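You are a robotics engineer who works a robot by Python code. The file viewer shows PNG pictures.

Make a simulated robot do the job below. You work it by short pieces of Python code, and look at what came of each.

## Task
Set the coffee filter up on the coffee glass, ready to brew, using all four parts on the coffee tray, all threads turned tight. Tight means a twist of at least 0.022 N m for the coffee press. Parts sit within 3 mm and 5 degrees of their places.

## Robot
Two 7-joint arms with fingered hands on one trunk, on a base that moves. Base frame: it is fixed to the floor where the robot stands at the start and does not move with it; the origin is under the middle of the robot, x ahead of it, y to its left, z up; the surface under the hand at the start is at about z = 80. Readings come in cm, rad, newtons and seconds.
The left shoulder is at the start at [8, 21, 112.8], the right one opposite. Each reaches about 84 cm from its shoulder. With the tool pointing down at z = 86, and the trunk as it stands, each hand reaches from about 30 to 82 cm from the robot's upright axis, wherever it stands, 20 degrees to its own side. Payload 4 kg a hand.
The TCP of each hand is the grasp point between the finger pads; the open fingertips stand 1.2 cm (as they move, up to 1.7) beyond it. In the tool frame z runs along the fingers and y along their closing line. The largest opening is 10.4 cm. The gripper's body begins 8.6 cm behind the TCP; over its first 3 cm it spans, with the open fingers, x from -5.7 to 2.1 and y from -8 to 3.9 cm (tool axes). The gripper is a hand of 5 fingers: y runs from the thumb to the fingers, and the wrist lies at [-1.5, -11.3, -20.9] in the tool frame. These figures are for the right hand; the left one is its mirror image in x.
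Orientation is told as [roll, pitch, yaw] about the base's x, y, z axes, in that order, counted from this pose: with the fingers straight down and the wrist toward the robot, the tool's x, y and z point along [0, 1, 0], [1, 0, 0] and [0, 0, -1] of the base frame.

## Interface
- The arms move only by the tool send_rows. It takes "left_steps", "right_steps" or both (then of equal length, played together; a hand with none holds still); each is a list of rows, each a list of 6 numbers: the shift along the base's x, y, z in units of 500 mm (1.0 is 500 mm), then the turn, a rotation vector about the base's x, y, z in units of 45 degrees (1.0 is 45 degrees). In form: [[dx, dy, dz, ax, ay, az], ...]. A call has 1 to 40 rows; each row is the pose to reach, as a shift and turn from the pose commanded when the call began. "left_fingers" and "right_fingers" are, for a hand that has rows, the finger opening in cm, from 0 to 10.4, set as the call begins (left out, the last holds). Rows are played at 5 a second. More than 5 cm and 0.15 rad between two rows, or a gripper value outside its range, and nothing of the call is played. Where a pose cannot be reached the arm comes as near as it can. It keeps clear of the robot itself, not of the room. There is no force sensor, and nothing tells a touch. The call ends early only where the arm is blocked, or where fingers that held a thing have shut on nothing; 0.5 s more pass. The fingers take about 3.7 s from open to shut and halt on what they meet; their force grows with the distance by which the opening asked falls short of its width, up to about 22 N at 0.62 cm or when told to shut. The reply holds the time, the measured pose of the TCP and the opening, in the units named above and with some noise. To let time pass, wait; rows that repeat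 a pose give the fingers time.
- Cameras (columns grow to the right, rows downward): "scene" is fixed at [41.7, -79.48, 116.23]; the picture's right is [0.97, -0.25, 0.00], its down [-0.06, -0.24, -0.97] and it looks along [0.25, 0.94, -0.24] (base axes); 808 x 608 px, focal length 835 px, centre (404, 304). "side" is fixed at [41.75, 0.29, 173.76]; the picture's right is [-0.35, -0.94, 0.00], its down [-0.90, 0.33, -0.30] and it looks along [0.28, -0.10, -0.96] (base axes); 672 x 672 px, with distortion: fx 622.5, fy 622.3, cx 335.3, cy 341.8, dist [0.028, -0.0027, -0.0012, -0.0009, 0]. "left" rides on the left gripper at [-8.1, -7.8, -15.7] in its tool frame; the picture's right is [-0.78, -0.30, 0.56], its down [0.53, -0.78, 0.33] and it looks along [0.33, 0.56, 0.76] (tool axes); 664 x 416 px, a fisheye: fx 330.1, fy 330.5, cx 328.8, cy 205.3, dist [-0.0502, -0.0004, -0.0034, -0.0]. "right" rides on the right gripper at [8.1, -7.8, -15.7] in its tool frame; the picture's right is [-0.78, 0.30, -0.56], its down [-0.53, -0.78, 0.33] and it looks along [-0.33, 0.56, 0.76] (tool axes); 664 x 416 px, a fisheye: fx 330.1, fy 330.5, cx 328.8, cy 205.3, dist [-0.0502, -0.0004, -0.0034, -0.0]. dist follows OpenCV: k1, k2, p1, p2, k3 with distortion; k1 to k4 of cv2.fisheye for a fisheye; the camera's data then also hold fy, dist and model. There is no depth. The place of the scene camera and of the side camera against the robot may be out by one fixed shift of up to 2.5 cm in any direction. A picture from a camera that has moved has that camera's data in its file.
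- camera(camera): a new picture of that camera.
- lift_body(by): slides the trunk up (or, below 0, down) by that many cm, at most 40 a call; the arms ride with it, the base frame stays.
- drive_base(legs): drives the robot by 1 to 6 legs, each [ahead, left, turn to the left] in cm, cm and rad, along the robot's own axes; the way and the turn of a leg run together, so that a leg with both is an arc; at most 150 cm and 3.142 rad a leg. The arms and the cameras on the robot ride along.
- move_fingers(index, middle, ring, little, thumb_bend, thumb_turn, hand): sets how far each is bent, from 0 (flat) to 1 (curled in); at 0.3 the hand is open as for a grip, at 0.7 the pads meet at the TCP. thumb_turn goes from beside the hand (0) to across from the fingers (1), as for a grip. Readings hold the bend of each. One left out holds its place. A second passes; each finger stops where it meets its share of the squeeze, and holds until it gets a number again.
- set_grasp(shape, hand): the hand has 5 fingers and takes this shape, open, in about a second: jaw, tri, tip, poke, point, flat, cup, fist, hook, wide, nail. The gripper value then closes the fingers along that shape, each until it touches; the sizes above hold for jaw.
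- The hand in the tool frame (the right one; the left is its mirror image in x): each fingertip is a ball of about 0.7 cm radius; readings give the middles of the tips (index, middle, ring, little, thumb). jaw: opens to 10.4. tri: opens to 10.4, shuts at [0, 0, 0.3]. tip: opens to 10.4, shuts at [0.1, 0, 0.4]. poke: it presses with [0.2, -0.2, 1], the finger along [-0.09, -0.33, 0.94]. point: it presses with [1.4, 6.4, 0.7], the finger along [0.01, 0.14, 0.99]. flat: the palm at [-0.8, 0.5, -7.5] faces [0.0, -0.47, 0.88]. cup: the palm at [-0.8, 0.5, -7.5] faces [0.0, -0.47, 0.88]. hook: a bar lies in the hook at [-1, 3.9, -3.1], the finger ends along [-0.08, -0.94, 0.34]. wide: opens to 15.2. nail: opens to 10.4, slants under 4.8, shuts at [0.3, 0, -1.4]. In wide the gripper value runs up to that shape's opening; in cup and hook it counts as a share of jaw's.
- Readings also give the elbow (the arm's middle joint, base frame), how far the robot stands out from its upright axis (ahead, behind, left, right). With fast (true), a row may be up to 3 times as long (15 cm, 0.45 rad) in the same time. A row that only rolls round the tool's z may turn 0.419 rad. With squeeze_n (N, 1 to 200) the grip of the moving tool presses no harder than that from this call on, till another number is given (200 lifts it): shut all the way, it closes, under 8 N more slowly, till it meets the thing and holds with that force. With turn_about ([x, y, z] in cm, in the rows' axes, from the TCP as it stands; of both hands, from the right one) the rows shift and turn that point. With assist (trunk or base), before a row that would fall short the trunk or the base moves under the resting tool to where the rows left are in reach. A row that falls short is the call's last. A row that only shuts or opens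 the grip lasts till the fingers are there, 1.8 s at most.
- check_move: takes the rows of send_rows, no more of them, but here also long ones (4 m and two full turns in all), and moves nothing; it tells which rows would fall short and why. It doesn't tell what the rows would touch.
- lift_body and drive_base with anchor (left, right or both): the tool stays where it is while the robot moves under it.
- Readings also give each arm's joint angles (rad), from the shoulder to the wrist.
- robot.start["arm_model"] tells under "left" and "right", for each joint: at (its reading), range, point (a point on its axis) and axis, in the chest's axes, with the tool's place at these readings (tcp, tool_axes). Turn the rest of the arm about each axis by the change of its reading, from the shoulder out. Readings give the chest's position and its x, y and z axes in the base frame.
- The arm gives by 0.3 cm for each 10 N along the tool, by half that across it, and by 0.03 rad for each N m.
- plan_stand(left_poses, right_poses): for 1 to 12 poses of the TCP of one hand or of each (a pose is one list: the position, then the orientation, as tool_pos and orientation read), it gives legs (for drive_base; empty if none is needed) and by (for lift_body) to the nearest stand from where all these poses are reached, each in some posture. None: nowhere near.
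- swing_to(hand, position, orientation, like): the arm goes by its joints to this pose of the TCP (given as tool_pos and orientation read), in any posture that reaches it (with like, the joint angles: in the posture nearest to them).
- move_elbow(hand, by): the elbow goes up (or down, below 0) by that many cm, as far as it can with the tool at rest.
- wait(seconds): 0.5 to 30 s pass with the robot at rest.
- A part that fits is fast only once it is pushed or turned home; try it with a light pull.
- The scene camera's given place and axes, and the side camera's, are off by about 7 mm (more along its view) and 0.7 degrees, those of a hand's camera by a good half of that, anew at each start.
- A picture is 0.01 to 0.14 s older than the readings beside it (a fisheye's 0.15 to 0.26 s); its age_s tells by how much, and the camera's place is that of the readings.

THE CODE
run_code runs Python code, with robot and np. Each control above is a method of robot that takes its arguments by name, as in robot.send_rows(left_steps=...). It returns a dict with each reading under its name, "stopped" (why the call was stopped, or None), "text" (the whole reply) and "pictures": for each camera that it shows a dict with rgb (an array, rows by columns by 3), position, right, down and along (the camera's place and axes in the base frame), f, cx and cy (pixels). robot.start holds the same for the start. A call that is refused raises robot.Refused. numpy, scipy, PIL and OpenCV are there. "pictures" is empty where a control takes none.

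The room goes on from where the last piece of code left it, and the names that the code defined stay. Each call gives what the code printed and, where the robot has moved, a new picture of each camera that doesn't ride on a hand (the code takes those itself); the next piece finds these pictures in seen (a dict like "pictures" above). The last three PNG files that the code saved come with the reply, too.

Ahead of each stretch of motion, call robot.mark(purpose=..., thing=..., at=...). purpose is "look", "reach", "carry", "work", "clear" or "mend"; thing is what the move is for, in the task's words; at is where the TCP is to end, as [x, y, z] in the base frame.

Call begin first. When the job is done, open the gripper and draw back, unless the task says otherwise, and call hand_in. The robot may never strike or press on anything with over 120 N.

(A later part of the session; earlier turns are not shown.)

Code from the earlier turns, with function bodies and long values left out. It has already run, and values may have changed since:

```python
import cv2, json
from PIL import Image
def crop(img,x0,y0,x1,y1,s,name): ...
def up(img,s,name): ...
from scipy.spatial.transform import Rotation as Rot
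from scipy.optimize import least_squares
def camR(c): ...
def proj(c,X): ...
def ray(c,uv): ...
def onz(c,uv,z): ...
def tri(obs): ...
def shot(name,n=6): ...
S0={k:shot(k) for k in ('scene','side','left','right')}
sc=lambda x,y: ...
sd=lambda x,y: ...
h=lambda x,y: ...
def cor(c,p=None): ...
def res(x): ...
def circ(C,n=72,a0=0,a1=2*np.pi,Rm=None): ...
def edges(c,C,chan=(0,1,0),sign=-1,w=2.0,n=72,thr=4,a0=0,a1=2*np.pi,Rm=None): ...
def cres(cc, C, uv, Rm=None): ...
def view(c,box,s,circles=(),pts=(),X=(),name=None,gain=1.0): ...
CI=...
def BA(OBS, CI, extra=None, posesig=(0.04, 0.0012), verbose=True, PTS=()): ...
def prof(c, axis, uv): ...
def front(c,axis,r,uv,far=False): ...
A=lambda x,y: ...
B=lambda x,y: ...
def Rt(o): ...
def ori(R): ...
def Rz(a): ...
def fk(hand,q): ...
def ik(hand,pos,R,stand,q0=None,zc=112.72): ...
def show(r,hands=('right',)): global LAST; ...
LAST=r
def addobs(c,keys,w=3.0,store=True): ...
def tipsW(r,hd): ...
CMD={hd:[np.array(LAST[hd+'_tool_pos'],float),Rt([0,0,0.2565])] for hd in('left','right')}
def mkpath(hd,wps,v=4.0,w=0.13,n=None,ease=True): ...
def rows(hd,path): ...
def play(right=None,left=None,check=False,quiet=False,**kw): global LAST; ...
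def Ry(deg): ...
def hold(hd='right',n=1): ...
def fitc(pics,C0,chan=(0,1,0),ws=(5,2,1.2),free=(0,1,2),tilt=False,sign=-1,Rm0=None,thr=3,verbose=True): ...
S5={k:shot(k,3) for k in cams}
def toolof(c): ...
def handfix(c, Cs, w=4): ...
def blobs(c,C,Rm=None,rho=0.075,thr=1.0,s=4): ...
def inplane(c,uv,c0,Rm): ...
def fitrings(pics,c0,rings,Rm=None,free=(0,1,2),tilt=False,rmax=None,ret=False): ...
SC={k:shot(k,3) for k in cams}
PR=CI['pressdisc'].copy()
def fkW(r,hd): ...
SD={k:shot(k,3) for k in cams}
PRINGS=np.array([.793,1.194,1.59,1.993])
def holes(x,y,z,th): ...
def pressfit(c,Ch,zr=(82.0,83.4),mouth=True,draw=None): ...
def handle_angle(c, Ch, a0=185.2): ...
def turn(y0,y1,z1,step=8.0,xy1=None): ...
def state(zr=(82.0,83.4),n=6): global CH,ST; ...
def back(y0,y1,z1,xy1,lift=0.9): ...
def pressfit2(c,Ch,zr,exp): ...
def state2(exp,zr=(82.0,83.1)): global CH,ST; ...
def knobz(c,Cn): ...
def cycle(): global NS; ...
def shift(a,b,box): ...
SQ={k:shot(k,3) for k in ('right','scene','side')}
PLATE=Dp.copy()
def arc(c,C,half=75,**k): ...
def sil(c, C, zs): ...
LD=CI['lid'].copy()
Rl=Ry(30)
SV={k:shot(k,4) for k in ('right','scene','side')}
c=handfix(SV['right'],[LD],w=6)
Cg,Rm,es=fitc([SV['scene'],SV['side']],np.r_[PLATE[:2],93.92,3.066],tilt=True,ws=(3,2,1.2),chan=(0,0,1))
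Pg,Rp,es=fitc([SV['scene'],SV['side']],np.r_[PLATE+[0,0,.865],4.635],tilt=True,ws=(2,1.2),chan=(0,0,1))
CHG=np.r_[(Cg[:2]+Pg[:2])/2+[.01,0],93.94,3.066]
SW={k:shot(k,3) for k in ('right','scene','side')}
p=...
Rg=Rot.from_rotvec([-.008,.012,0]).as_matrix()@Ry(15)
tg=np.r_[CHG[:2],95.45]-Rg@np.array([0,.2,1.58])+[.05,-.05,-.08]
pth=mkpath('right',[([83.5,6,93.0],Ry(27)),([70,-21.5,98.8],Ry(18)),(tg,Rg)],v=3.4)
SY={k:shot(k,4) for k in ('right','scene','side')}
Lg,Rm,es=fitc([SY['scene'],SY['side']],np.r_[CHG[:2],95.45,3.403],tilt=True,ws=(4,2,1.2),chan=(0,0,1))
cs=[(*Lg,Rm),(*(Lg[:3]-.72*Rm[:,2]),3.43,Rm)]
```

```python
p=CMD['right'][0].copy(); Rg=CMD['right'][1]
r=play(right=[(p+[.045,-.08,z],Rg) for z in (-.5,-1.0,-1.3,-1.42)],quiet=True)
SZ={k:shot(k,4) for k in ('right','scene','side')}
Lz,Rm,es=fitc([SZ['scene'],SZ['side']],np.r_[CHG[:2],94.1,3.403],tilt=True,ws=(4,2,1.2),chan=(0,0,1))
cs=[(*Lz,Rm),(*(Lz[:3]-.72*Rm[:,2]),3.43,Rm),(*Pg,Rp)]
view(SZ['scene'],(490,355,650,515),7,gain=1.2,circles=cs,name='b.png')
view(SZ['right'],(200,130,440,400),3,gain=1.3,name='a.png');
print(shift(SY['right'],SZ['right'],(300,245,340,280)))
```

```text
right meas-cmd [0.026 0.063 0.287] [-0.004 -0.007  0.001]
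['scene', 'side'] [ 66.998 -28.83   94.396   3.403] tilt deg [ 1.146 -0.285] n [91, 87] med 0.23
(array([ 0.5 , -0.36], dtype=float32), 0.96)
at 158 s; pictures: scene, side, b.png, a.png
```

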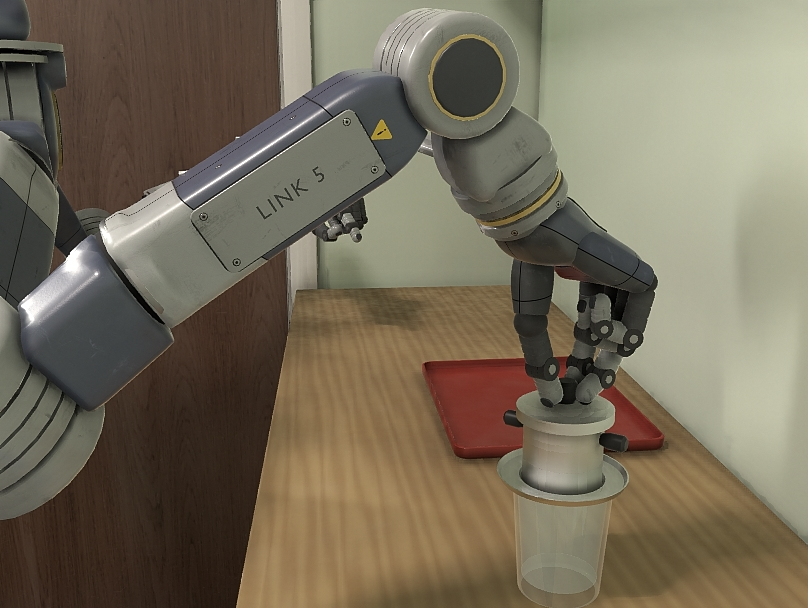

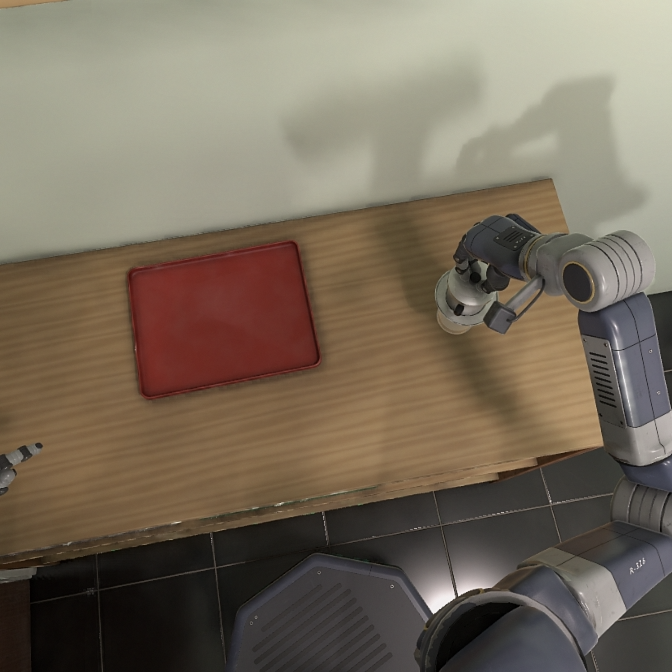

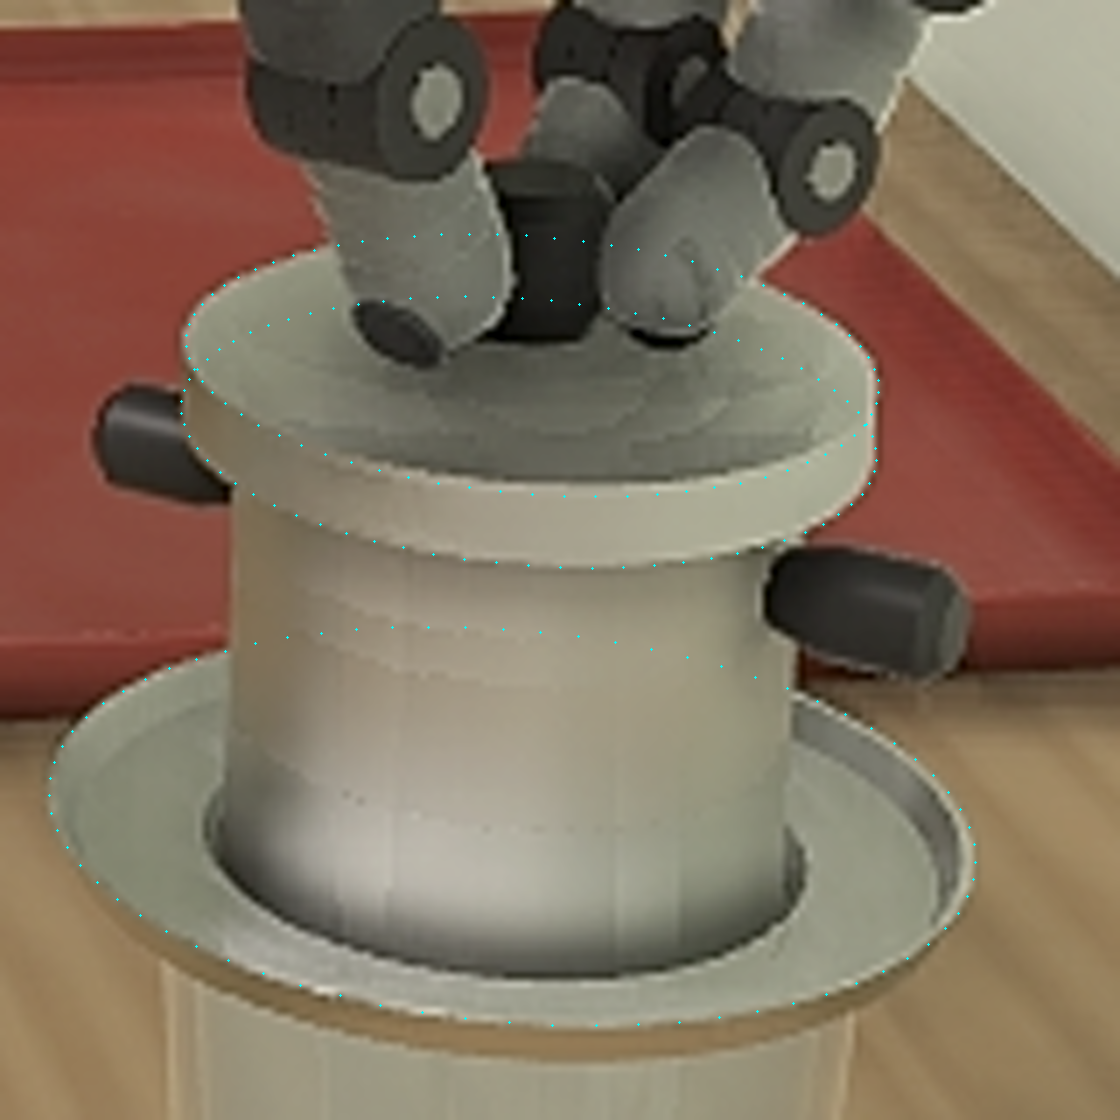

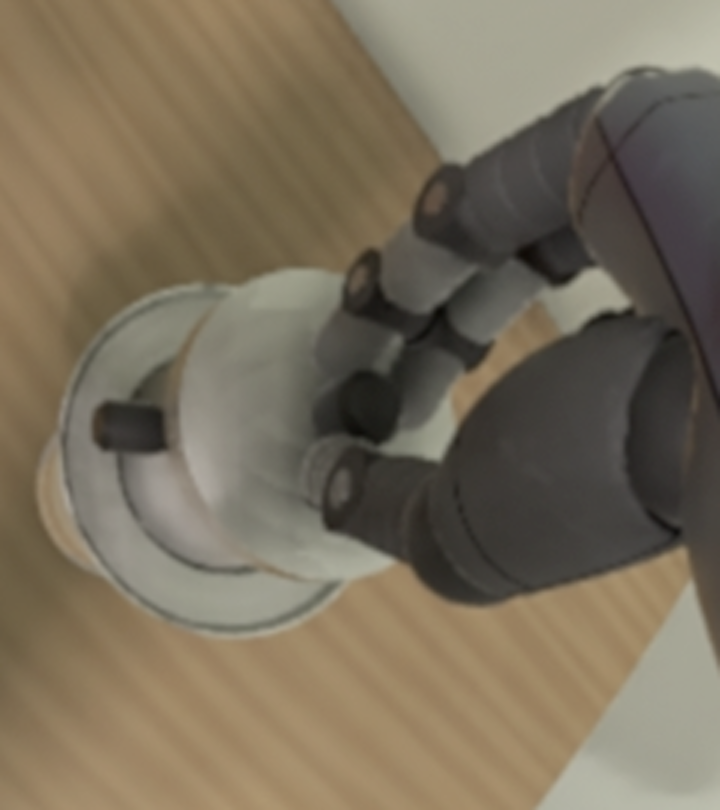

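```python
def scale_view(c,C,r,box,s,zs):
    im=view(c,box,s,gain=1.2); cc=cor(c); d=np.r_[C[:2]-cc['position'][:2],0]; d/=np.linalg.norm(d); s_=np.array([d[1],-d[0],0])
    for z in zs:
        for P_ in (np.r_[C[:2],z]-d*r,np.r_[C[:2],z]+s_*r,np.r_[C[:2],z]):
            u=((proj(cc,P_)[0]-box[:2])*s).astype(int); cv2.line(im,(int(u[0])-5,int(u[1])),(int(u[0])+5,int(u[1])),(255,0,0),1); cv2.putText(im,'%.1f'%z,(int(u[0])+8,int(u[1])+4),0,.4,(0,0,255),1)
    return im
Image.fromarray(scale_view(SV['scene'],CHG,3.07,(510,385,630,450),11,np.arange(93.6,94.5,.2))).save('a.png')
Image.fromarray(scale_view(SZ['scene'],Lz,3.42,(510,375,630,450),11,np.arange(93.6,94.9,.2))).save('b.png')
c5=handfix(S5['right'],[CI['lid'],CI['chrim'],CI['pressdisc']]); fitrings([c5,S0['side']],PR[:3],PRINGS)
cD=handfix(SD['right'],[CI['lid'],CI['chrim'],CI['pressdisc']]); C0=CI['chrim']
a=view(cD,(225,150,260,185),18,gain=2,circles=[np.r_[C0[:2],82.25,.25]],X=[np.r_[C0[:2],z] for z in(83,83.2)])
cC=handfix(SC['right'],[CI['lid'],CI['chrim'],CI['pressdisc']])
b=view(cC,(217,157,252,192),18,gain=2,circles=[np.r_[C0[:2],82.25,.25]],X=[np.r_[C0[:2],z] for z in(83,83.2)])
Image.fromarray(np.hstack([a,b])).save('c.png')
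for cc_ in (cC,cD,S0['side']):
    d=C0[:3]-cor(cc_)['position']; a_=np.arctan2(d[1],d[0]); e=edges(cc_,np.r_[C0[:2],82.1,2.7],sign=1,w=2,thr=.6,a0=a_-.8,a1=a_+.8,n=50)
    print([least_squares(lambda x:cres(cor(cc_),np.r_[C0[:2],x[0],r_],e),[82.1],loss='cauchy',f_scale=.3).x.round(2) for r_ in(2.5,2.6,2.7)],len(e))
```

```text
handfix [ 0.009 -0.065 -0.031] -> TCP [82.676  0.114 84.55 ]
['right', 'side'] [72.995  5.639 80.723] normal [0. 0. 1.] n [82, 80] med 0.013
handfix [-0.025  0.062 -0.065] -> TCP [73.054  5.742 85.527]
handfix [-0.039 -0.194  0.169] -> TCP [72.836  5.582 87.187]
[array([82.42]), array([82.29]), array([82.14])] 46
[array([82.4]), array([82.26]), array([82.13])] 49
[array([82.55]), array([82.3]), array([82.04])] 50
at 158 s; pictures: a.png, b.png, c.png
```

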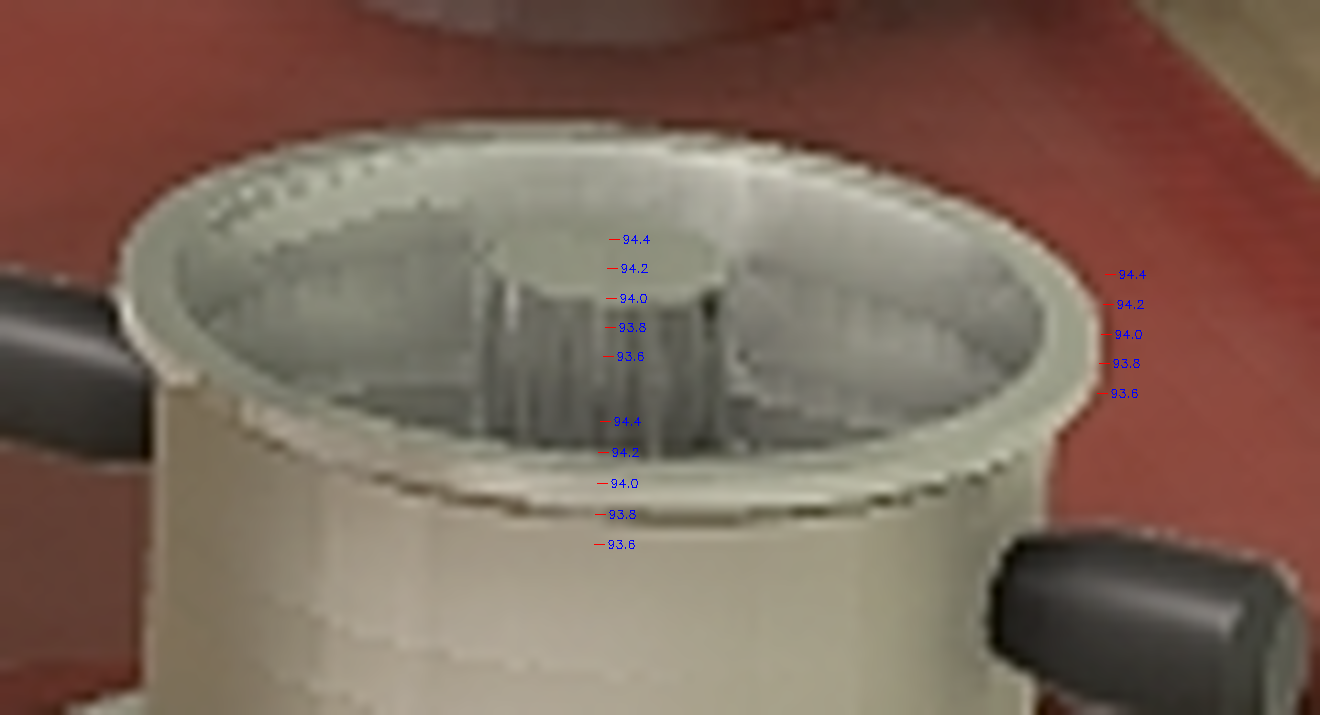

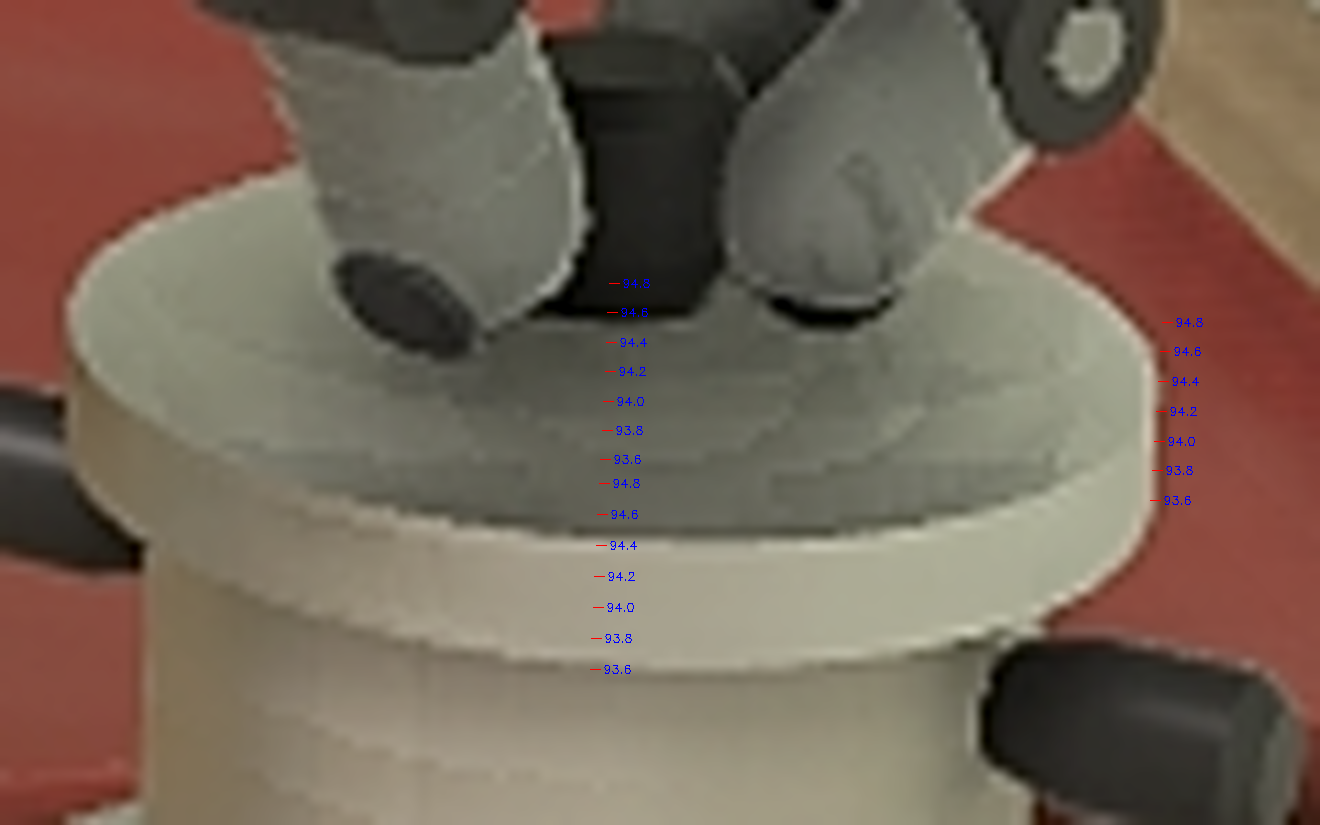

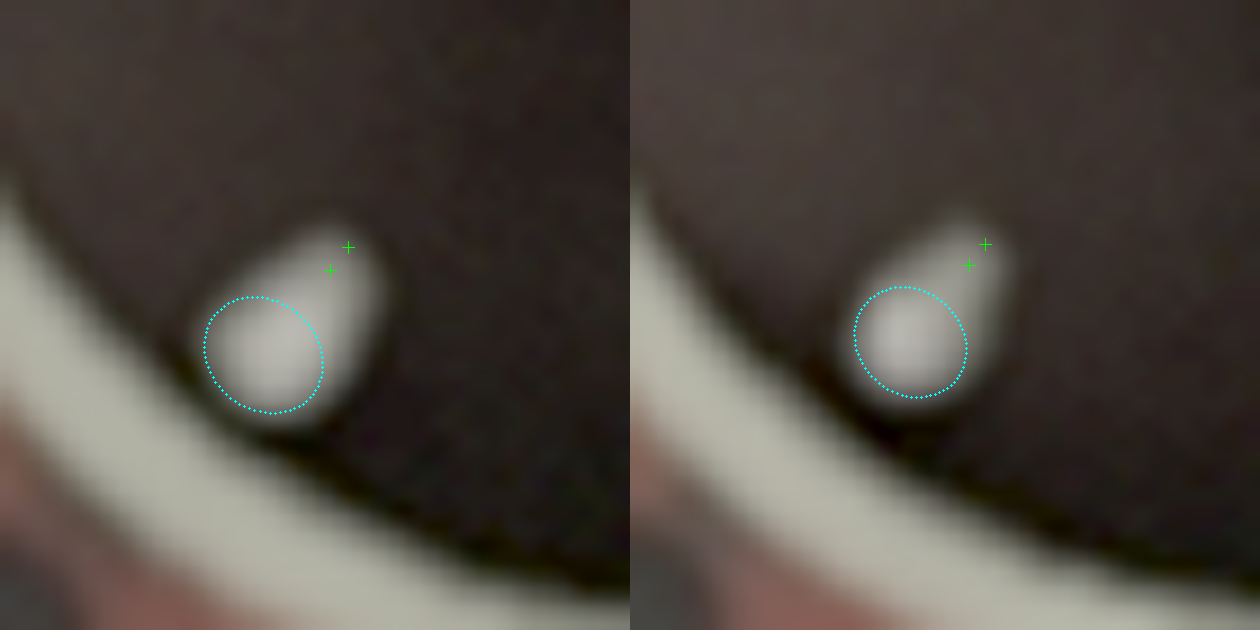

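```python
print(CMD['right'][0], LAST.keys() if hasattr(LAST,'keys') else LAST)
from PIL import Image
ps={c:robot.camera(camera=c)['pictures'][c] for c in ('scene','side','right')}
Image.fromarray(ps['scene']['rgb']).crop((440,280,700,608)).resize((260*3,328*3),Image.LANCZOS).save('a.png')
Image.fromarray(ps['side']['rgb']).crop((380,210,560,390)).resize((900,900),Image.LANCZOS).save('b.png')
Image.fromarray(ps['right']['rgb']).resize((1328,832),Image.LANCZOS).save('c.png')
print(LAST['text'] if 'text' in LAST else '')
```

```text
[ 66.884 -29.113  95.533] dict_keys(['stopped', 'text', 'time_s', 'left_tool_pos', 'left_orientation', 'left_finger_gap', 'left_shape', 'left_bend', 'left_fingertips', 'left_joint angles', 'left_elbow', 'right_tool_pos', 'right_orientation', 'right_finger_gap', 'right_shape', 'right_bend', 'right_fingertips', 'right_joint angles', 'right_elbow', "right joints allow a turn about the tool's z of", 'trunk travel left (down, up)', 'robot x, y, heading', 'stands out', 'chest position', 'chest axes'])
time_s: 157.8
left_tool_pos: [63.64, 36.81, 93.01]
left_orientation: [-0.001, -0.559, -1.135]
left_finger_gap: 9.6
left_shape: point
left_bend: [0.29, 1.0, 1.0, 1.0, 0.99, 0.87]
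left_fingertips: [[-1.4, 6.33, -0.03], [0.9, -0.72, -5.76], [2.52, -0.93, -6.34], [3.75, -0.93, -6.71], [-1.82, 3.05, -2.71]]
left_joint angles: [0.696, 0.909, -0.745, 1.223, 1.754, -1.491, -1.171]
left_elbow: [28.9, 51.59, 93.43]
right_tool_pos: [66.91, -29.05, 95.82]
right_orientation: [-0.01, 0.008, 0.263]
right_finger_gap: 0.79
right_shape: tri
right_bend: [0.66, 0.68, 1.0, 1.0, 0.67, 1.0]
right_fingertips: [[0.94, 1.21, 0.36], [-0.91, 1.01, 0.37], [-2.49, -0.63, -6.15], [-3.59, -0.68, -6.86], [0.04, -1.29, 0.27]]
right_joint angles: [1.62, 1.175, -0.988, 1.62, 1.279, -1.497, -0.22]
right_elbow: [31.27, -35.3, 100.3]
right joints allow a turn about the tool's z of: [2.269, -1.92]
trunk travel left (down, up): [-50.3, 33.7]
robot x, y, heading: [13.98, 9.79, 0.253]
stands out: [60.3, 27.0, 43.2, 57.3]
chest position: [14.33, 9.9, 112.9]
chest axes: [[0.9674, 0.2533, -0.0018], [-0.2533, 0.9674, 0.0003], [0.0019, 0.0002, 1.0]]
at 158 s; pictures: a.png, b.png, c.png
```

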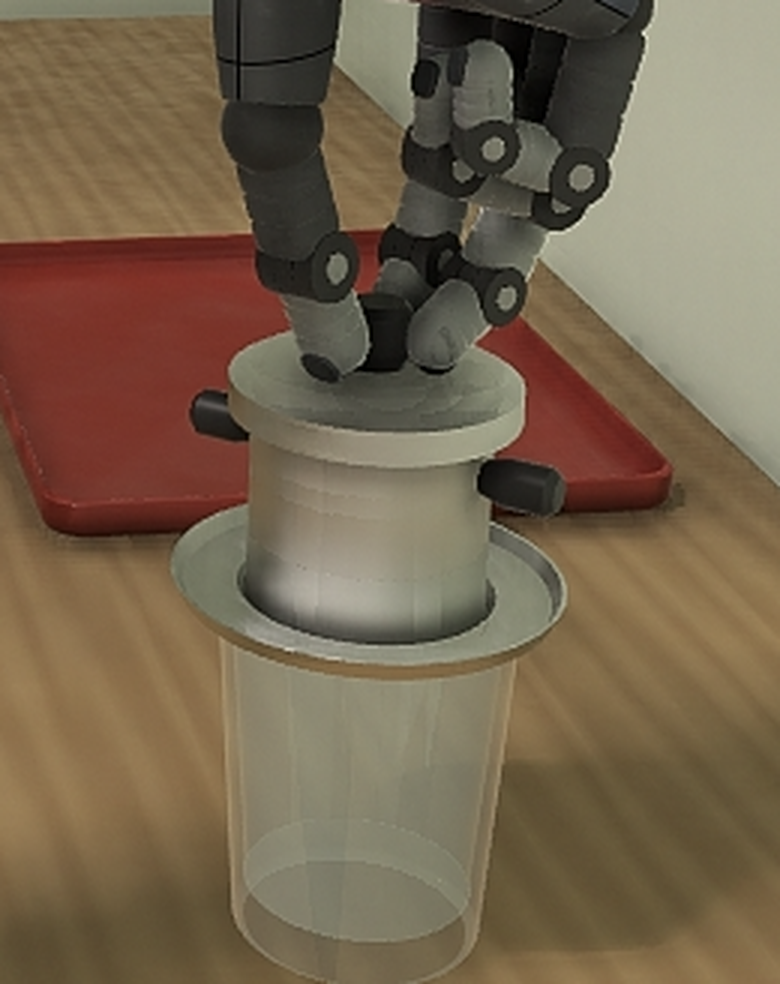

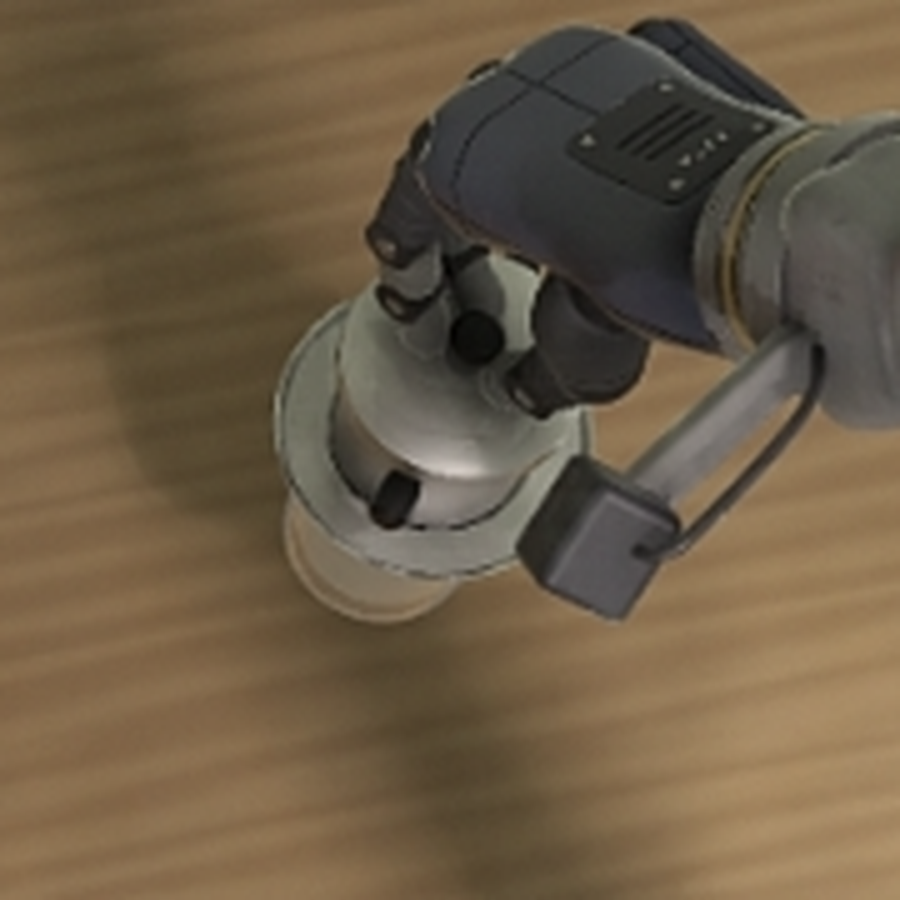

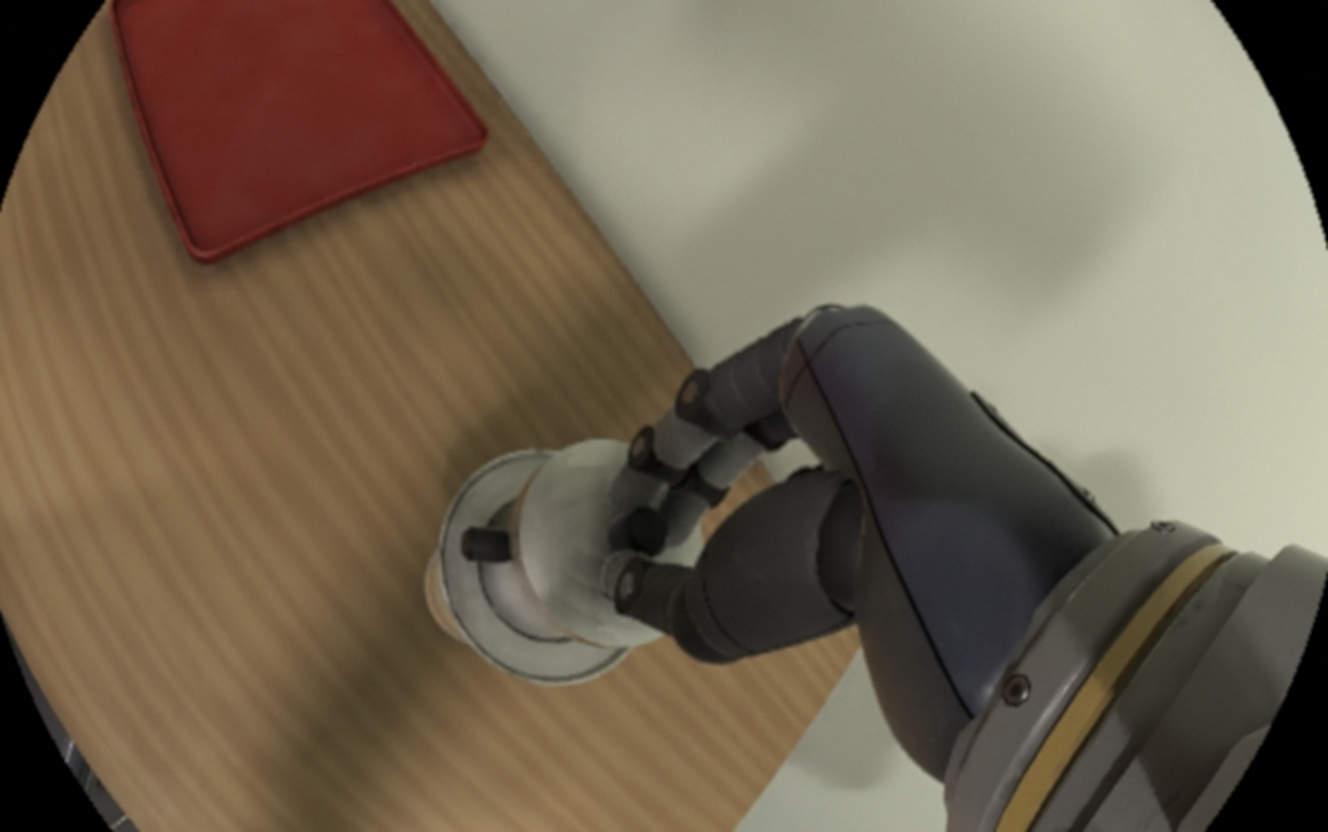

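```python
p0=CMD['right'][0].copy(); R0=CMD['right'][1].copy()
end=np.array([57.0,-27.0,108.0])
robot.mark(purpose='clear',thing='coffee filter lid',at=end.tolist())
p1=p0+[0,-0.03,0.3]
play(right=[(p1,R0)]*4,right_fingers=3.0,quiet=True)
print(LAST['right_finger_gap'],LAST['right_fingertips'])
if LAST['right_finger_gap']>2.0:
    path=mkpath('right',[(p1+[0,0,4.0],None),(p1+[-3,0.6,8.5],None),(end,None)],v=2.5)
    play(right=path,check=True)
    play(right=path,right_fingers=6.0)
```

```text
right meas-cmd [0.026 0.083 0.017] [-0.008  0.011  0.263]
2.95 [[0.93, 2.49, 0.39], [-0.92, 2.15, 0.3], [-2.52, -0.66, -5.61], [-3.59, -0.97, -6.37], [-0.01, -2.23, 0.35]]
check: every row is in reach
right fingertips at the last pose, as now bent (base frame): [[59.1, -25.5, 107.5], [59.4, -27.3, 107.5], [57.1, -29.5, 113.6], [57.2, -30.6, 114.3], [54.8, -27.6, 107.7]]
t 161.4 stopped None chest [14.34, 9.87, 112.87]
  right [57.12, -26.95, 107.96] [-0.008, 0.009, 0.263] gap 5.95 tri bend [0.47, 0.47, 0.95, 0.97, 0.47, 1.0]
   tips [[0.91, 3.75, 0.43], [-0.83, 3.72, 0.44], [-2.51, -0.71, -5.57], [-3.73, -0.91, -6.17], [-0.01, -3.77, 0.29]]
   q [1.758, 1.401, -0.721, 1.808, 1.597, -1.796, -0.024] elbow [27.82, -37.7, 106.52]
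  extra {"right joints allow a turn about the tool's z of": [1.222, -1.396]}
   right meas-cmd [ 0.12  0.05 -0.04] [-0.009  0.008  0.263]
at 161 s; pictures: scene, side
```

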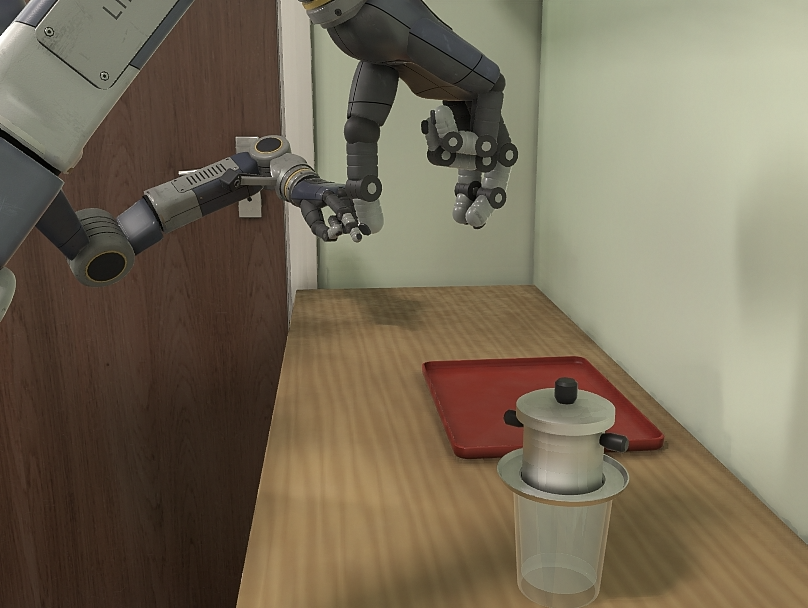

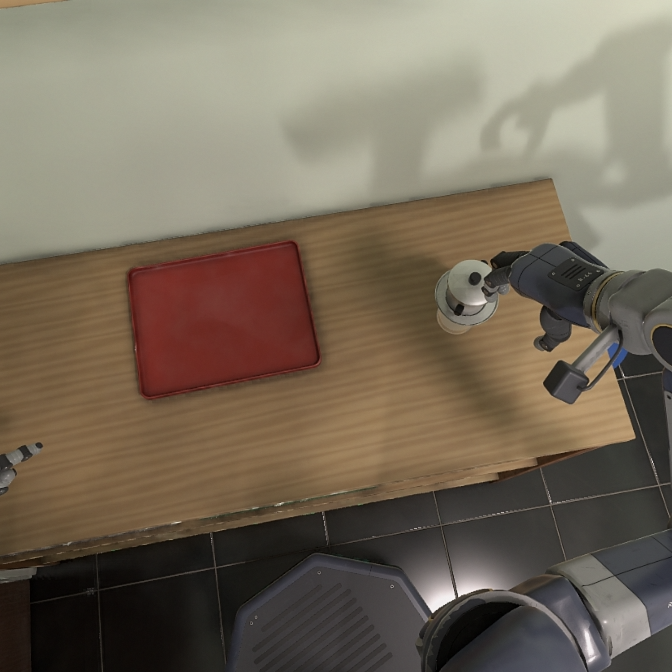

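```python
print(type(SZ), type(S0), Lz, CHG, Pg, CI['glass'])
SF={c:shot(c,8) for c in ('scene','side','right')}
pics=[SF['scene'],SF['side'],SF['right']]
try:
    Lf,RL,eL=fitc(pics,list(Lz[:4]),tilt=True,ws=(4,2,1.2),chan=(0,0,1))
    Pf,RP,eP=fitc(pics,list(Pg[:4]),tilt=True,ws=(4,2,1.2),chan=(0,0,1))
    Lf2,RL2,eL2=fitc(pics[:2],list(Lz[:4]),tilt=True,ws=(4,2,1.2),chan=(0,0,1))
    Pf2,RP2,eP2=fitc(pics[:2],list(Pg[:4]),tilt=True,ws=(4,2,1.2),chan=(0,0,1))
except Exception as e: print('err',e)
g=lambda S,n:(S[n] if isinstance(S,dict) else [c for c in S if c['name']==n][0])
a=np.hstack([view(g(S,'scene'),(480,360,650,608),3) for S in (S0,SZ,SF)])
Image.fromarray(a).save('a.png')
b=np.hstack([view(g(S,'side'),(420,245,515,340),6) for S in (S0,SZ,SF)])
Image.fromarray(b).save('b.png')
Image.fromarray(SF['right']['rgb']).resize((1328,832),Image.LANCZOS).save('c.png')
```

```text
<class 'dict'> <class 'dict'> [ 66.998 -28.83   94.396   3.403] [ 66.963 -28.944  93.94    3.066] [ 66.935 -28.945  89.519   4.635] [ 66.992 -29.038  88.999   3.574]
['scene', 'side', 'right'] [ 67.064 -28.834  94.427   3.403] tilt deg [1.042 0.18 ] n [89, 100, 108] med 0.29
['scene', 'side', 'right'] [ 66.939 -28.94   89.522   4.635] tilt deg [-0.245  0.01 ] n [97, 61, 60] med 0.21
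['scene', 'side'] [ 67.014 -28.829  94.429   3.403] tilt deg [0.929 0.034] n [94, 100] med 0.22
['scene', 'side'] [ 66.935 -28.943  89.523   4.635] tilt deg [-0.27  -0.006] n [97, 61] med 0.15
at 161 s; pictures: a.png, b.png, c.png
```

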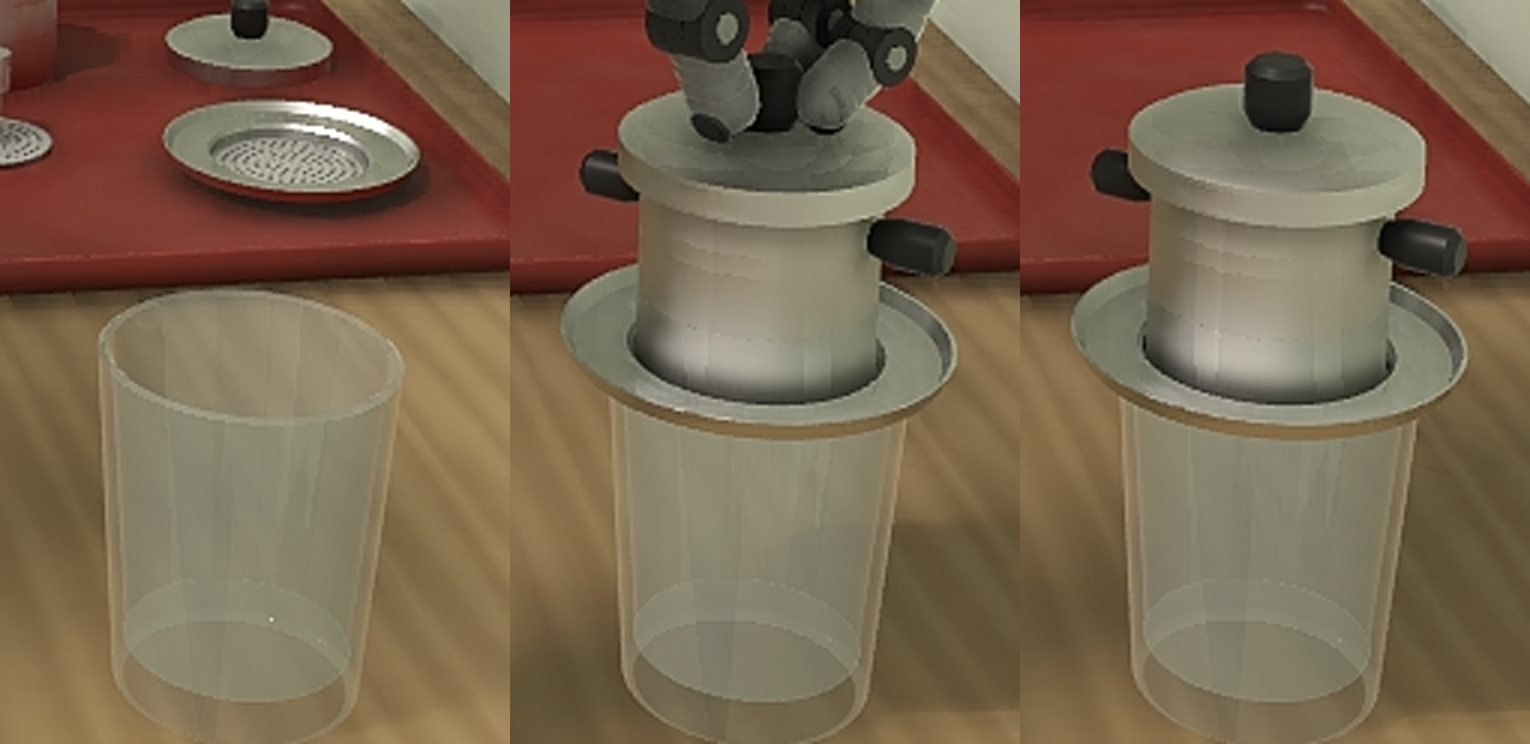

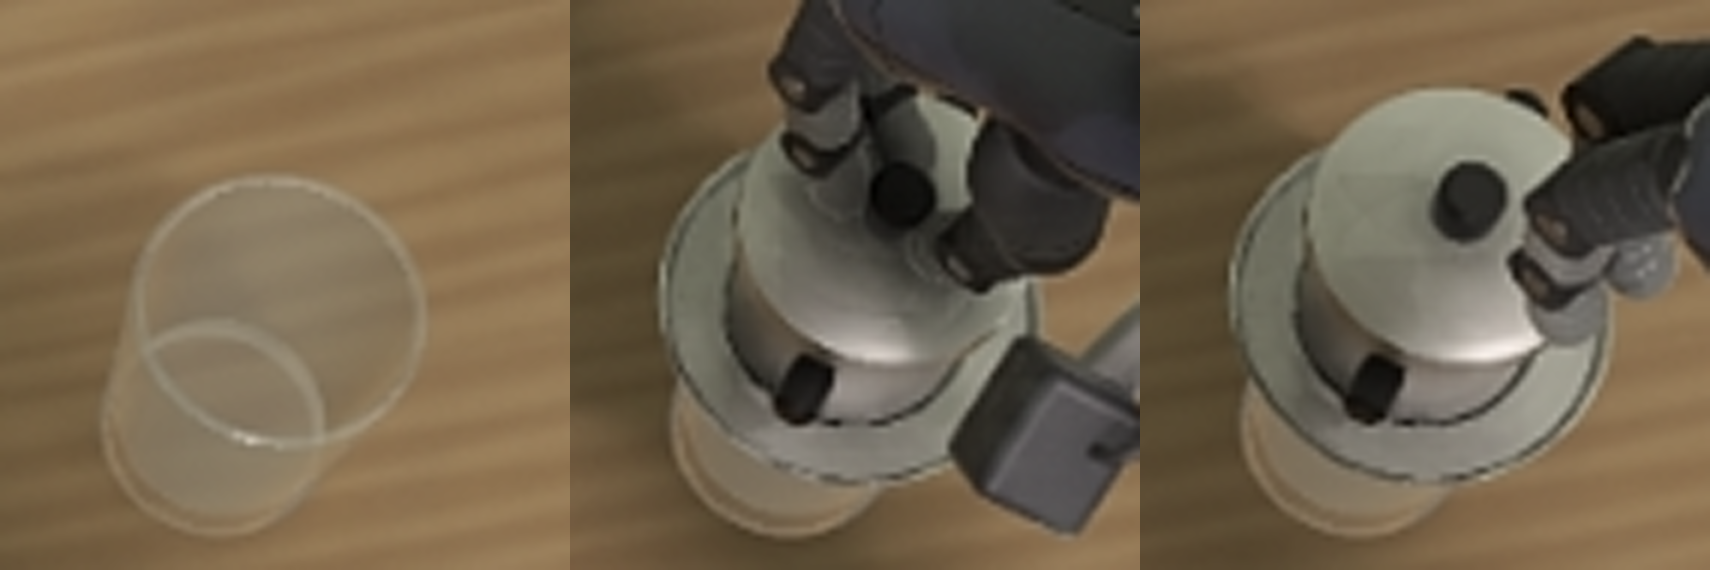

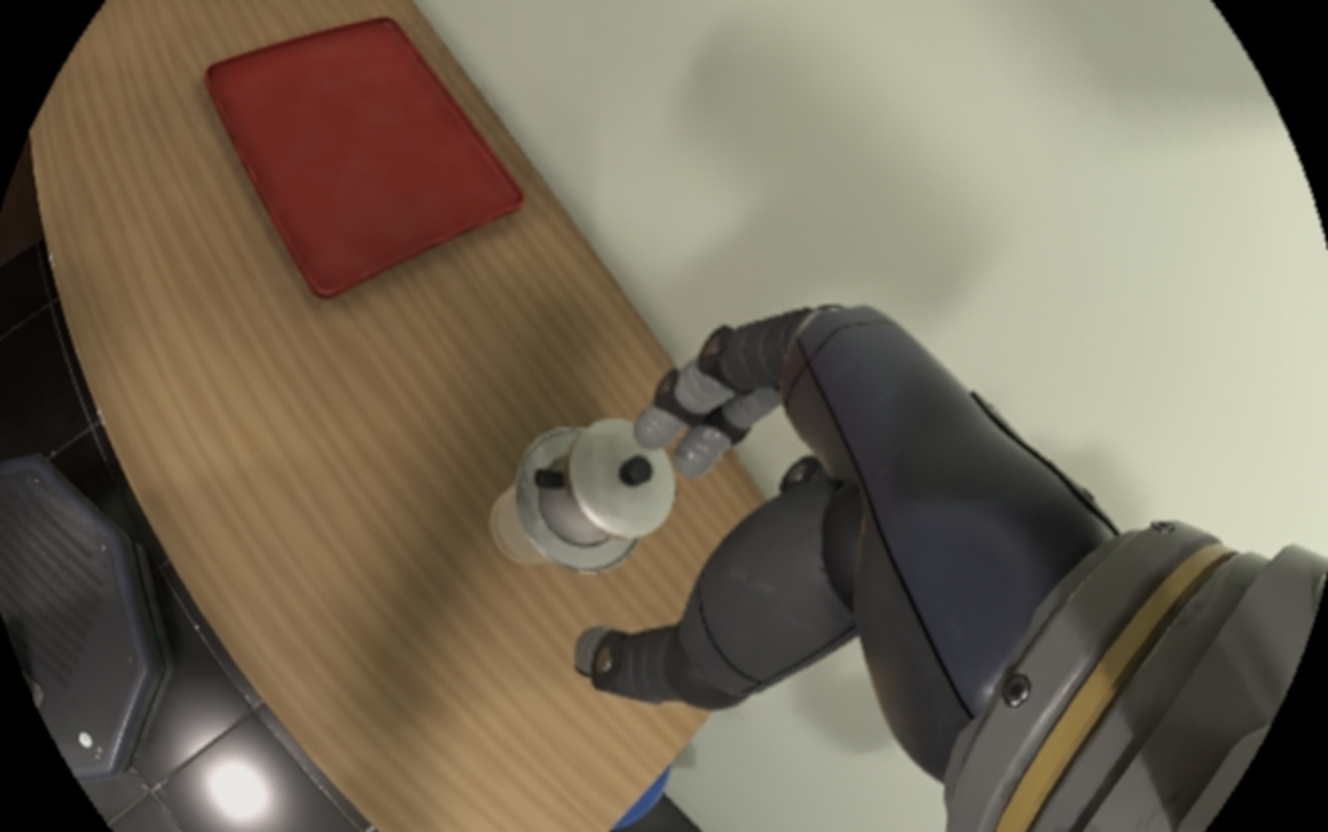

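Request:
hand_in()

```text
Handed in.
```

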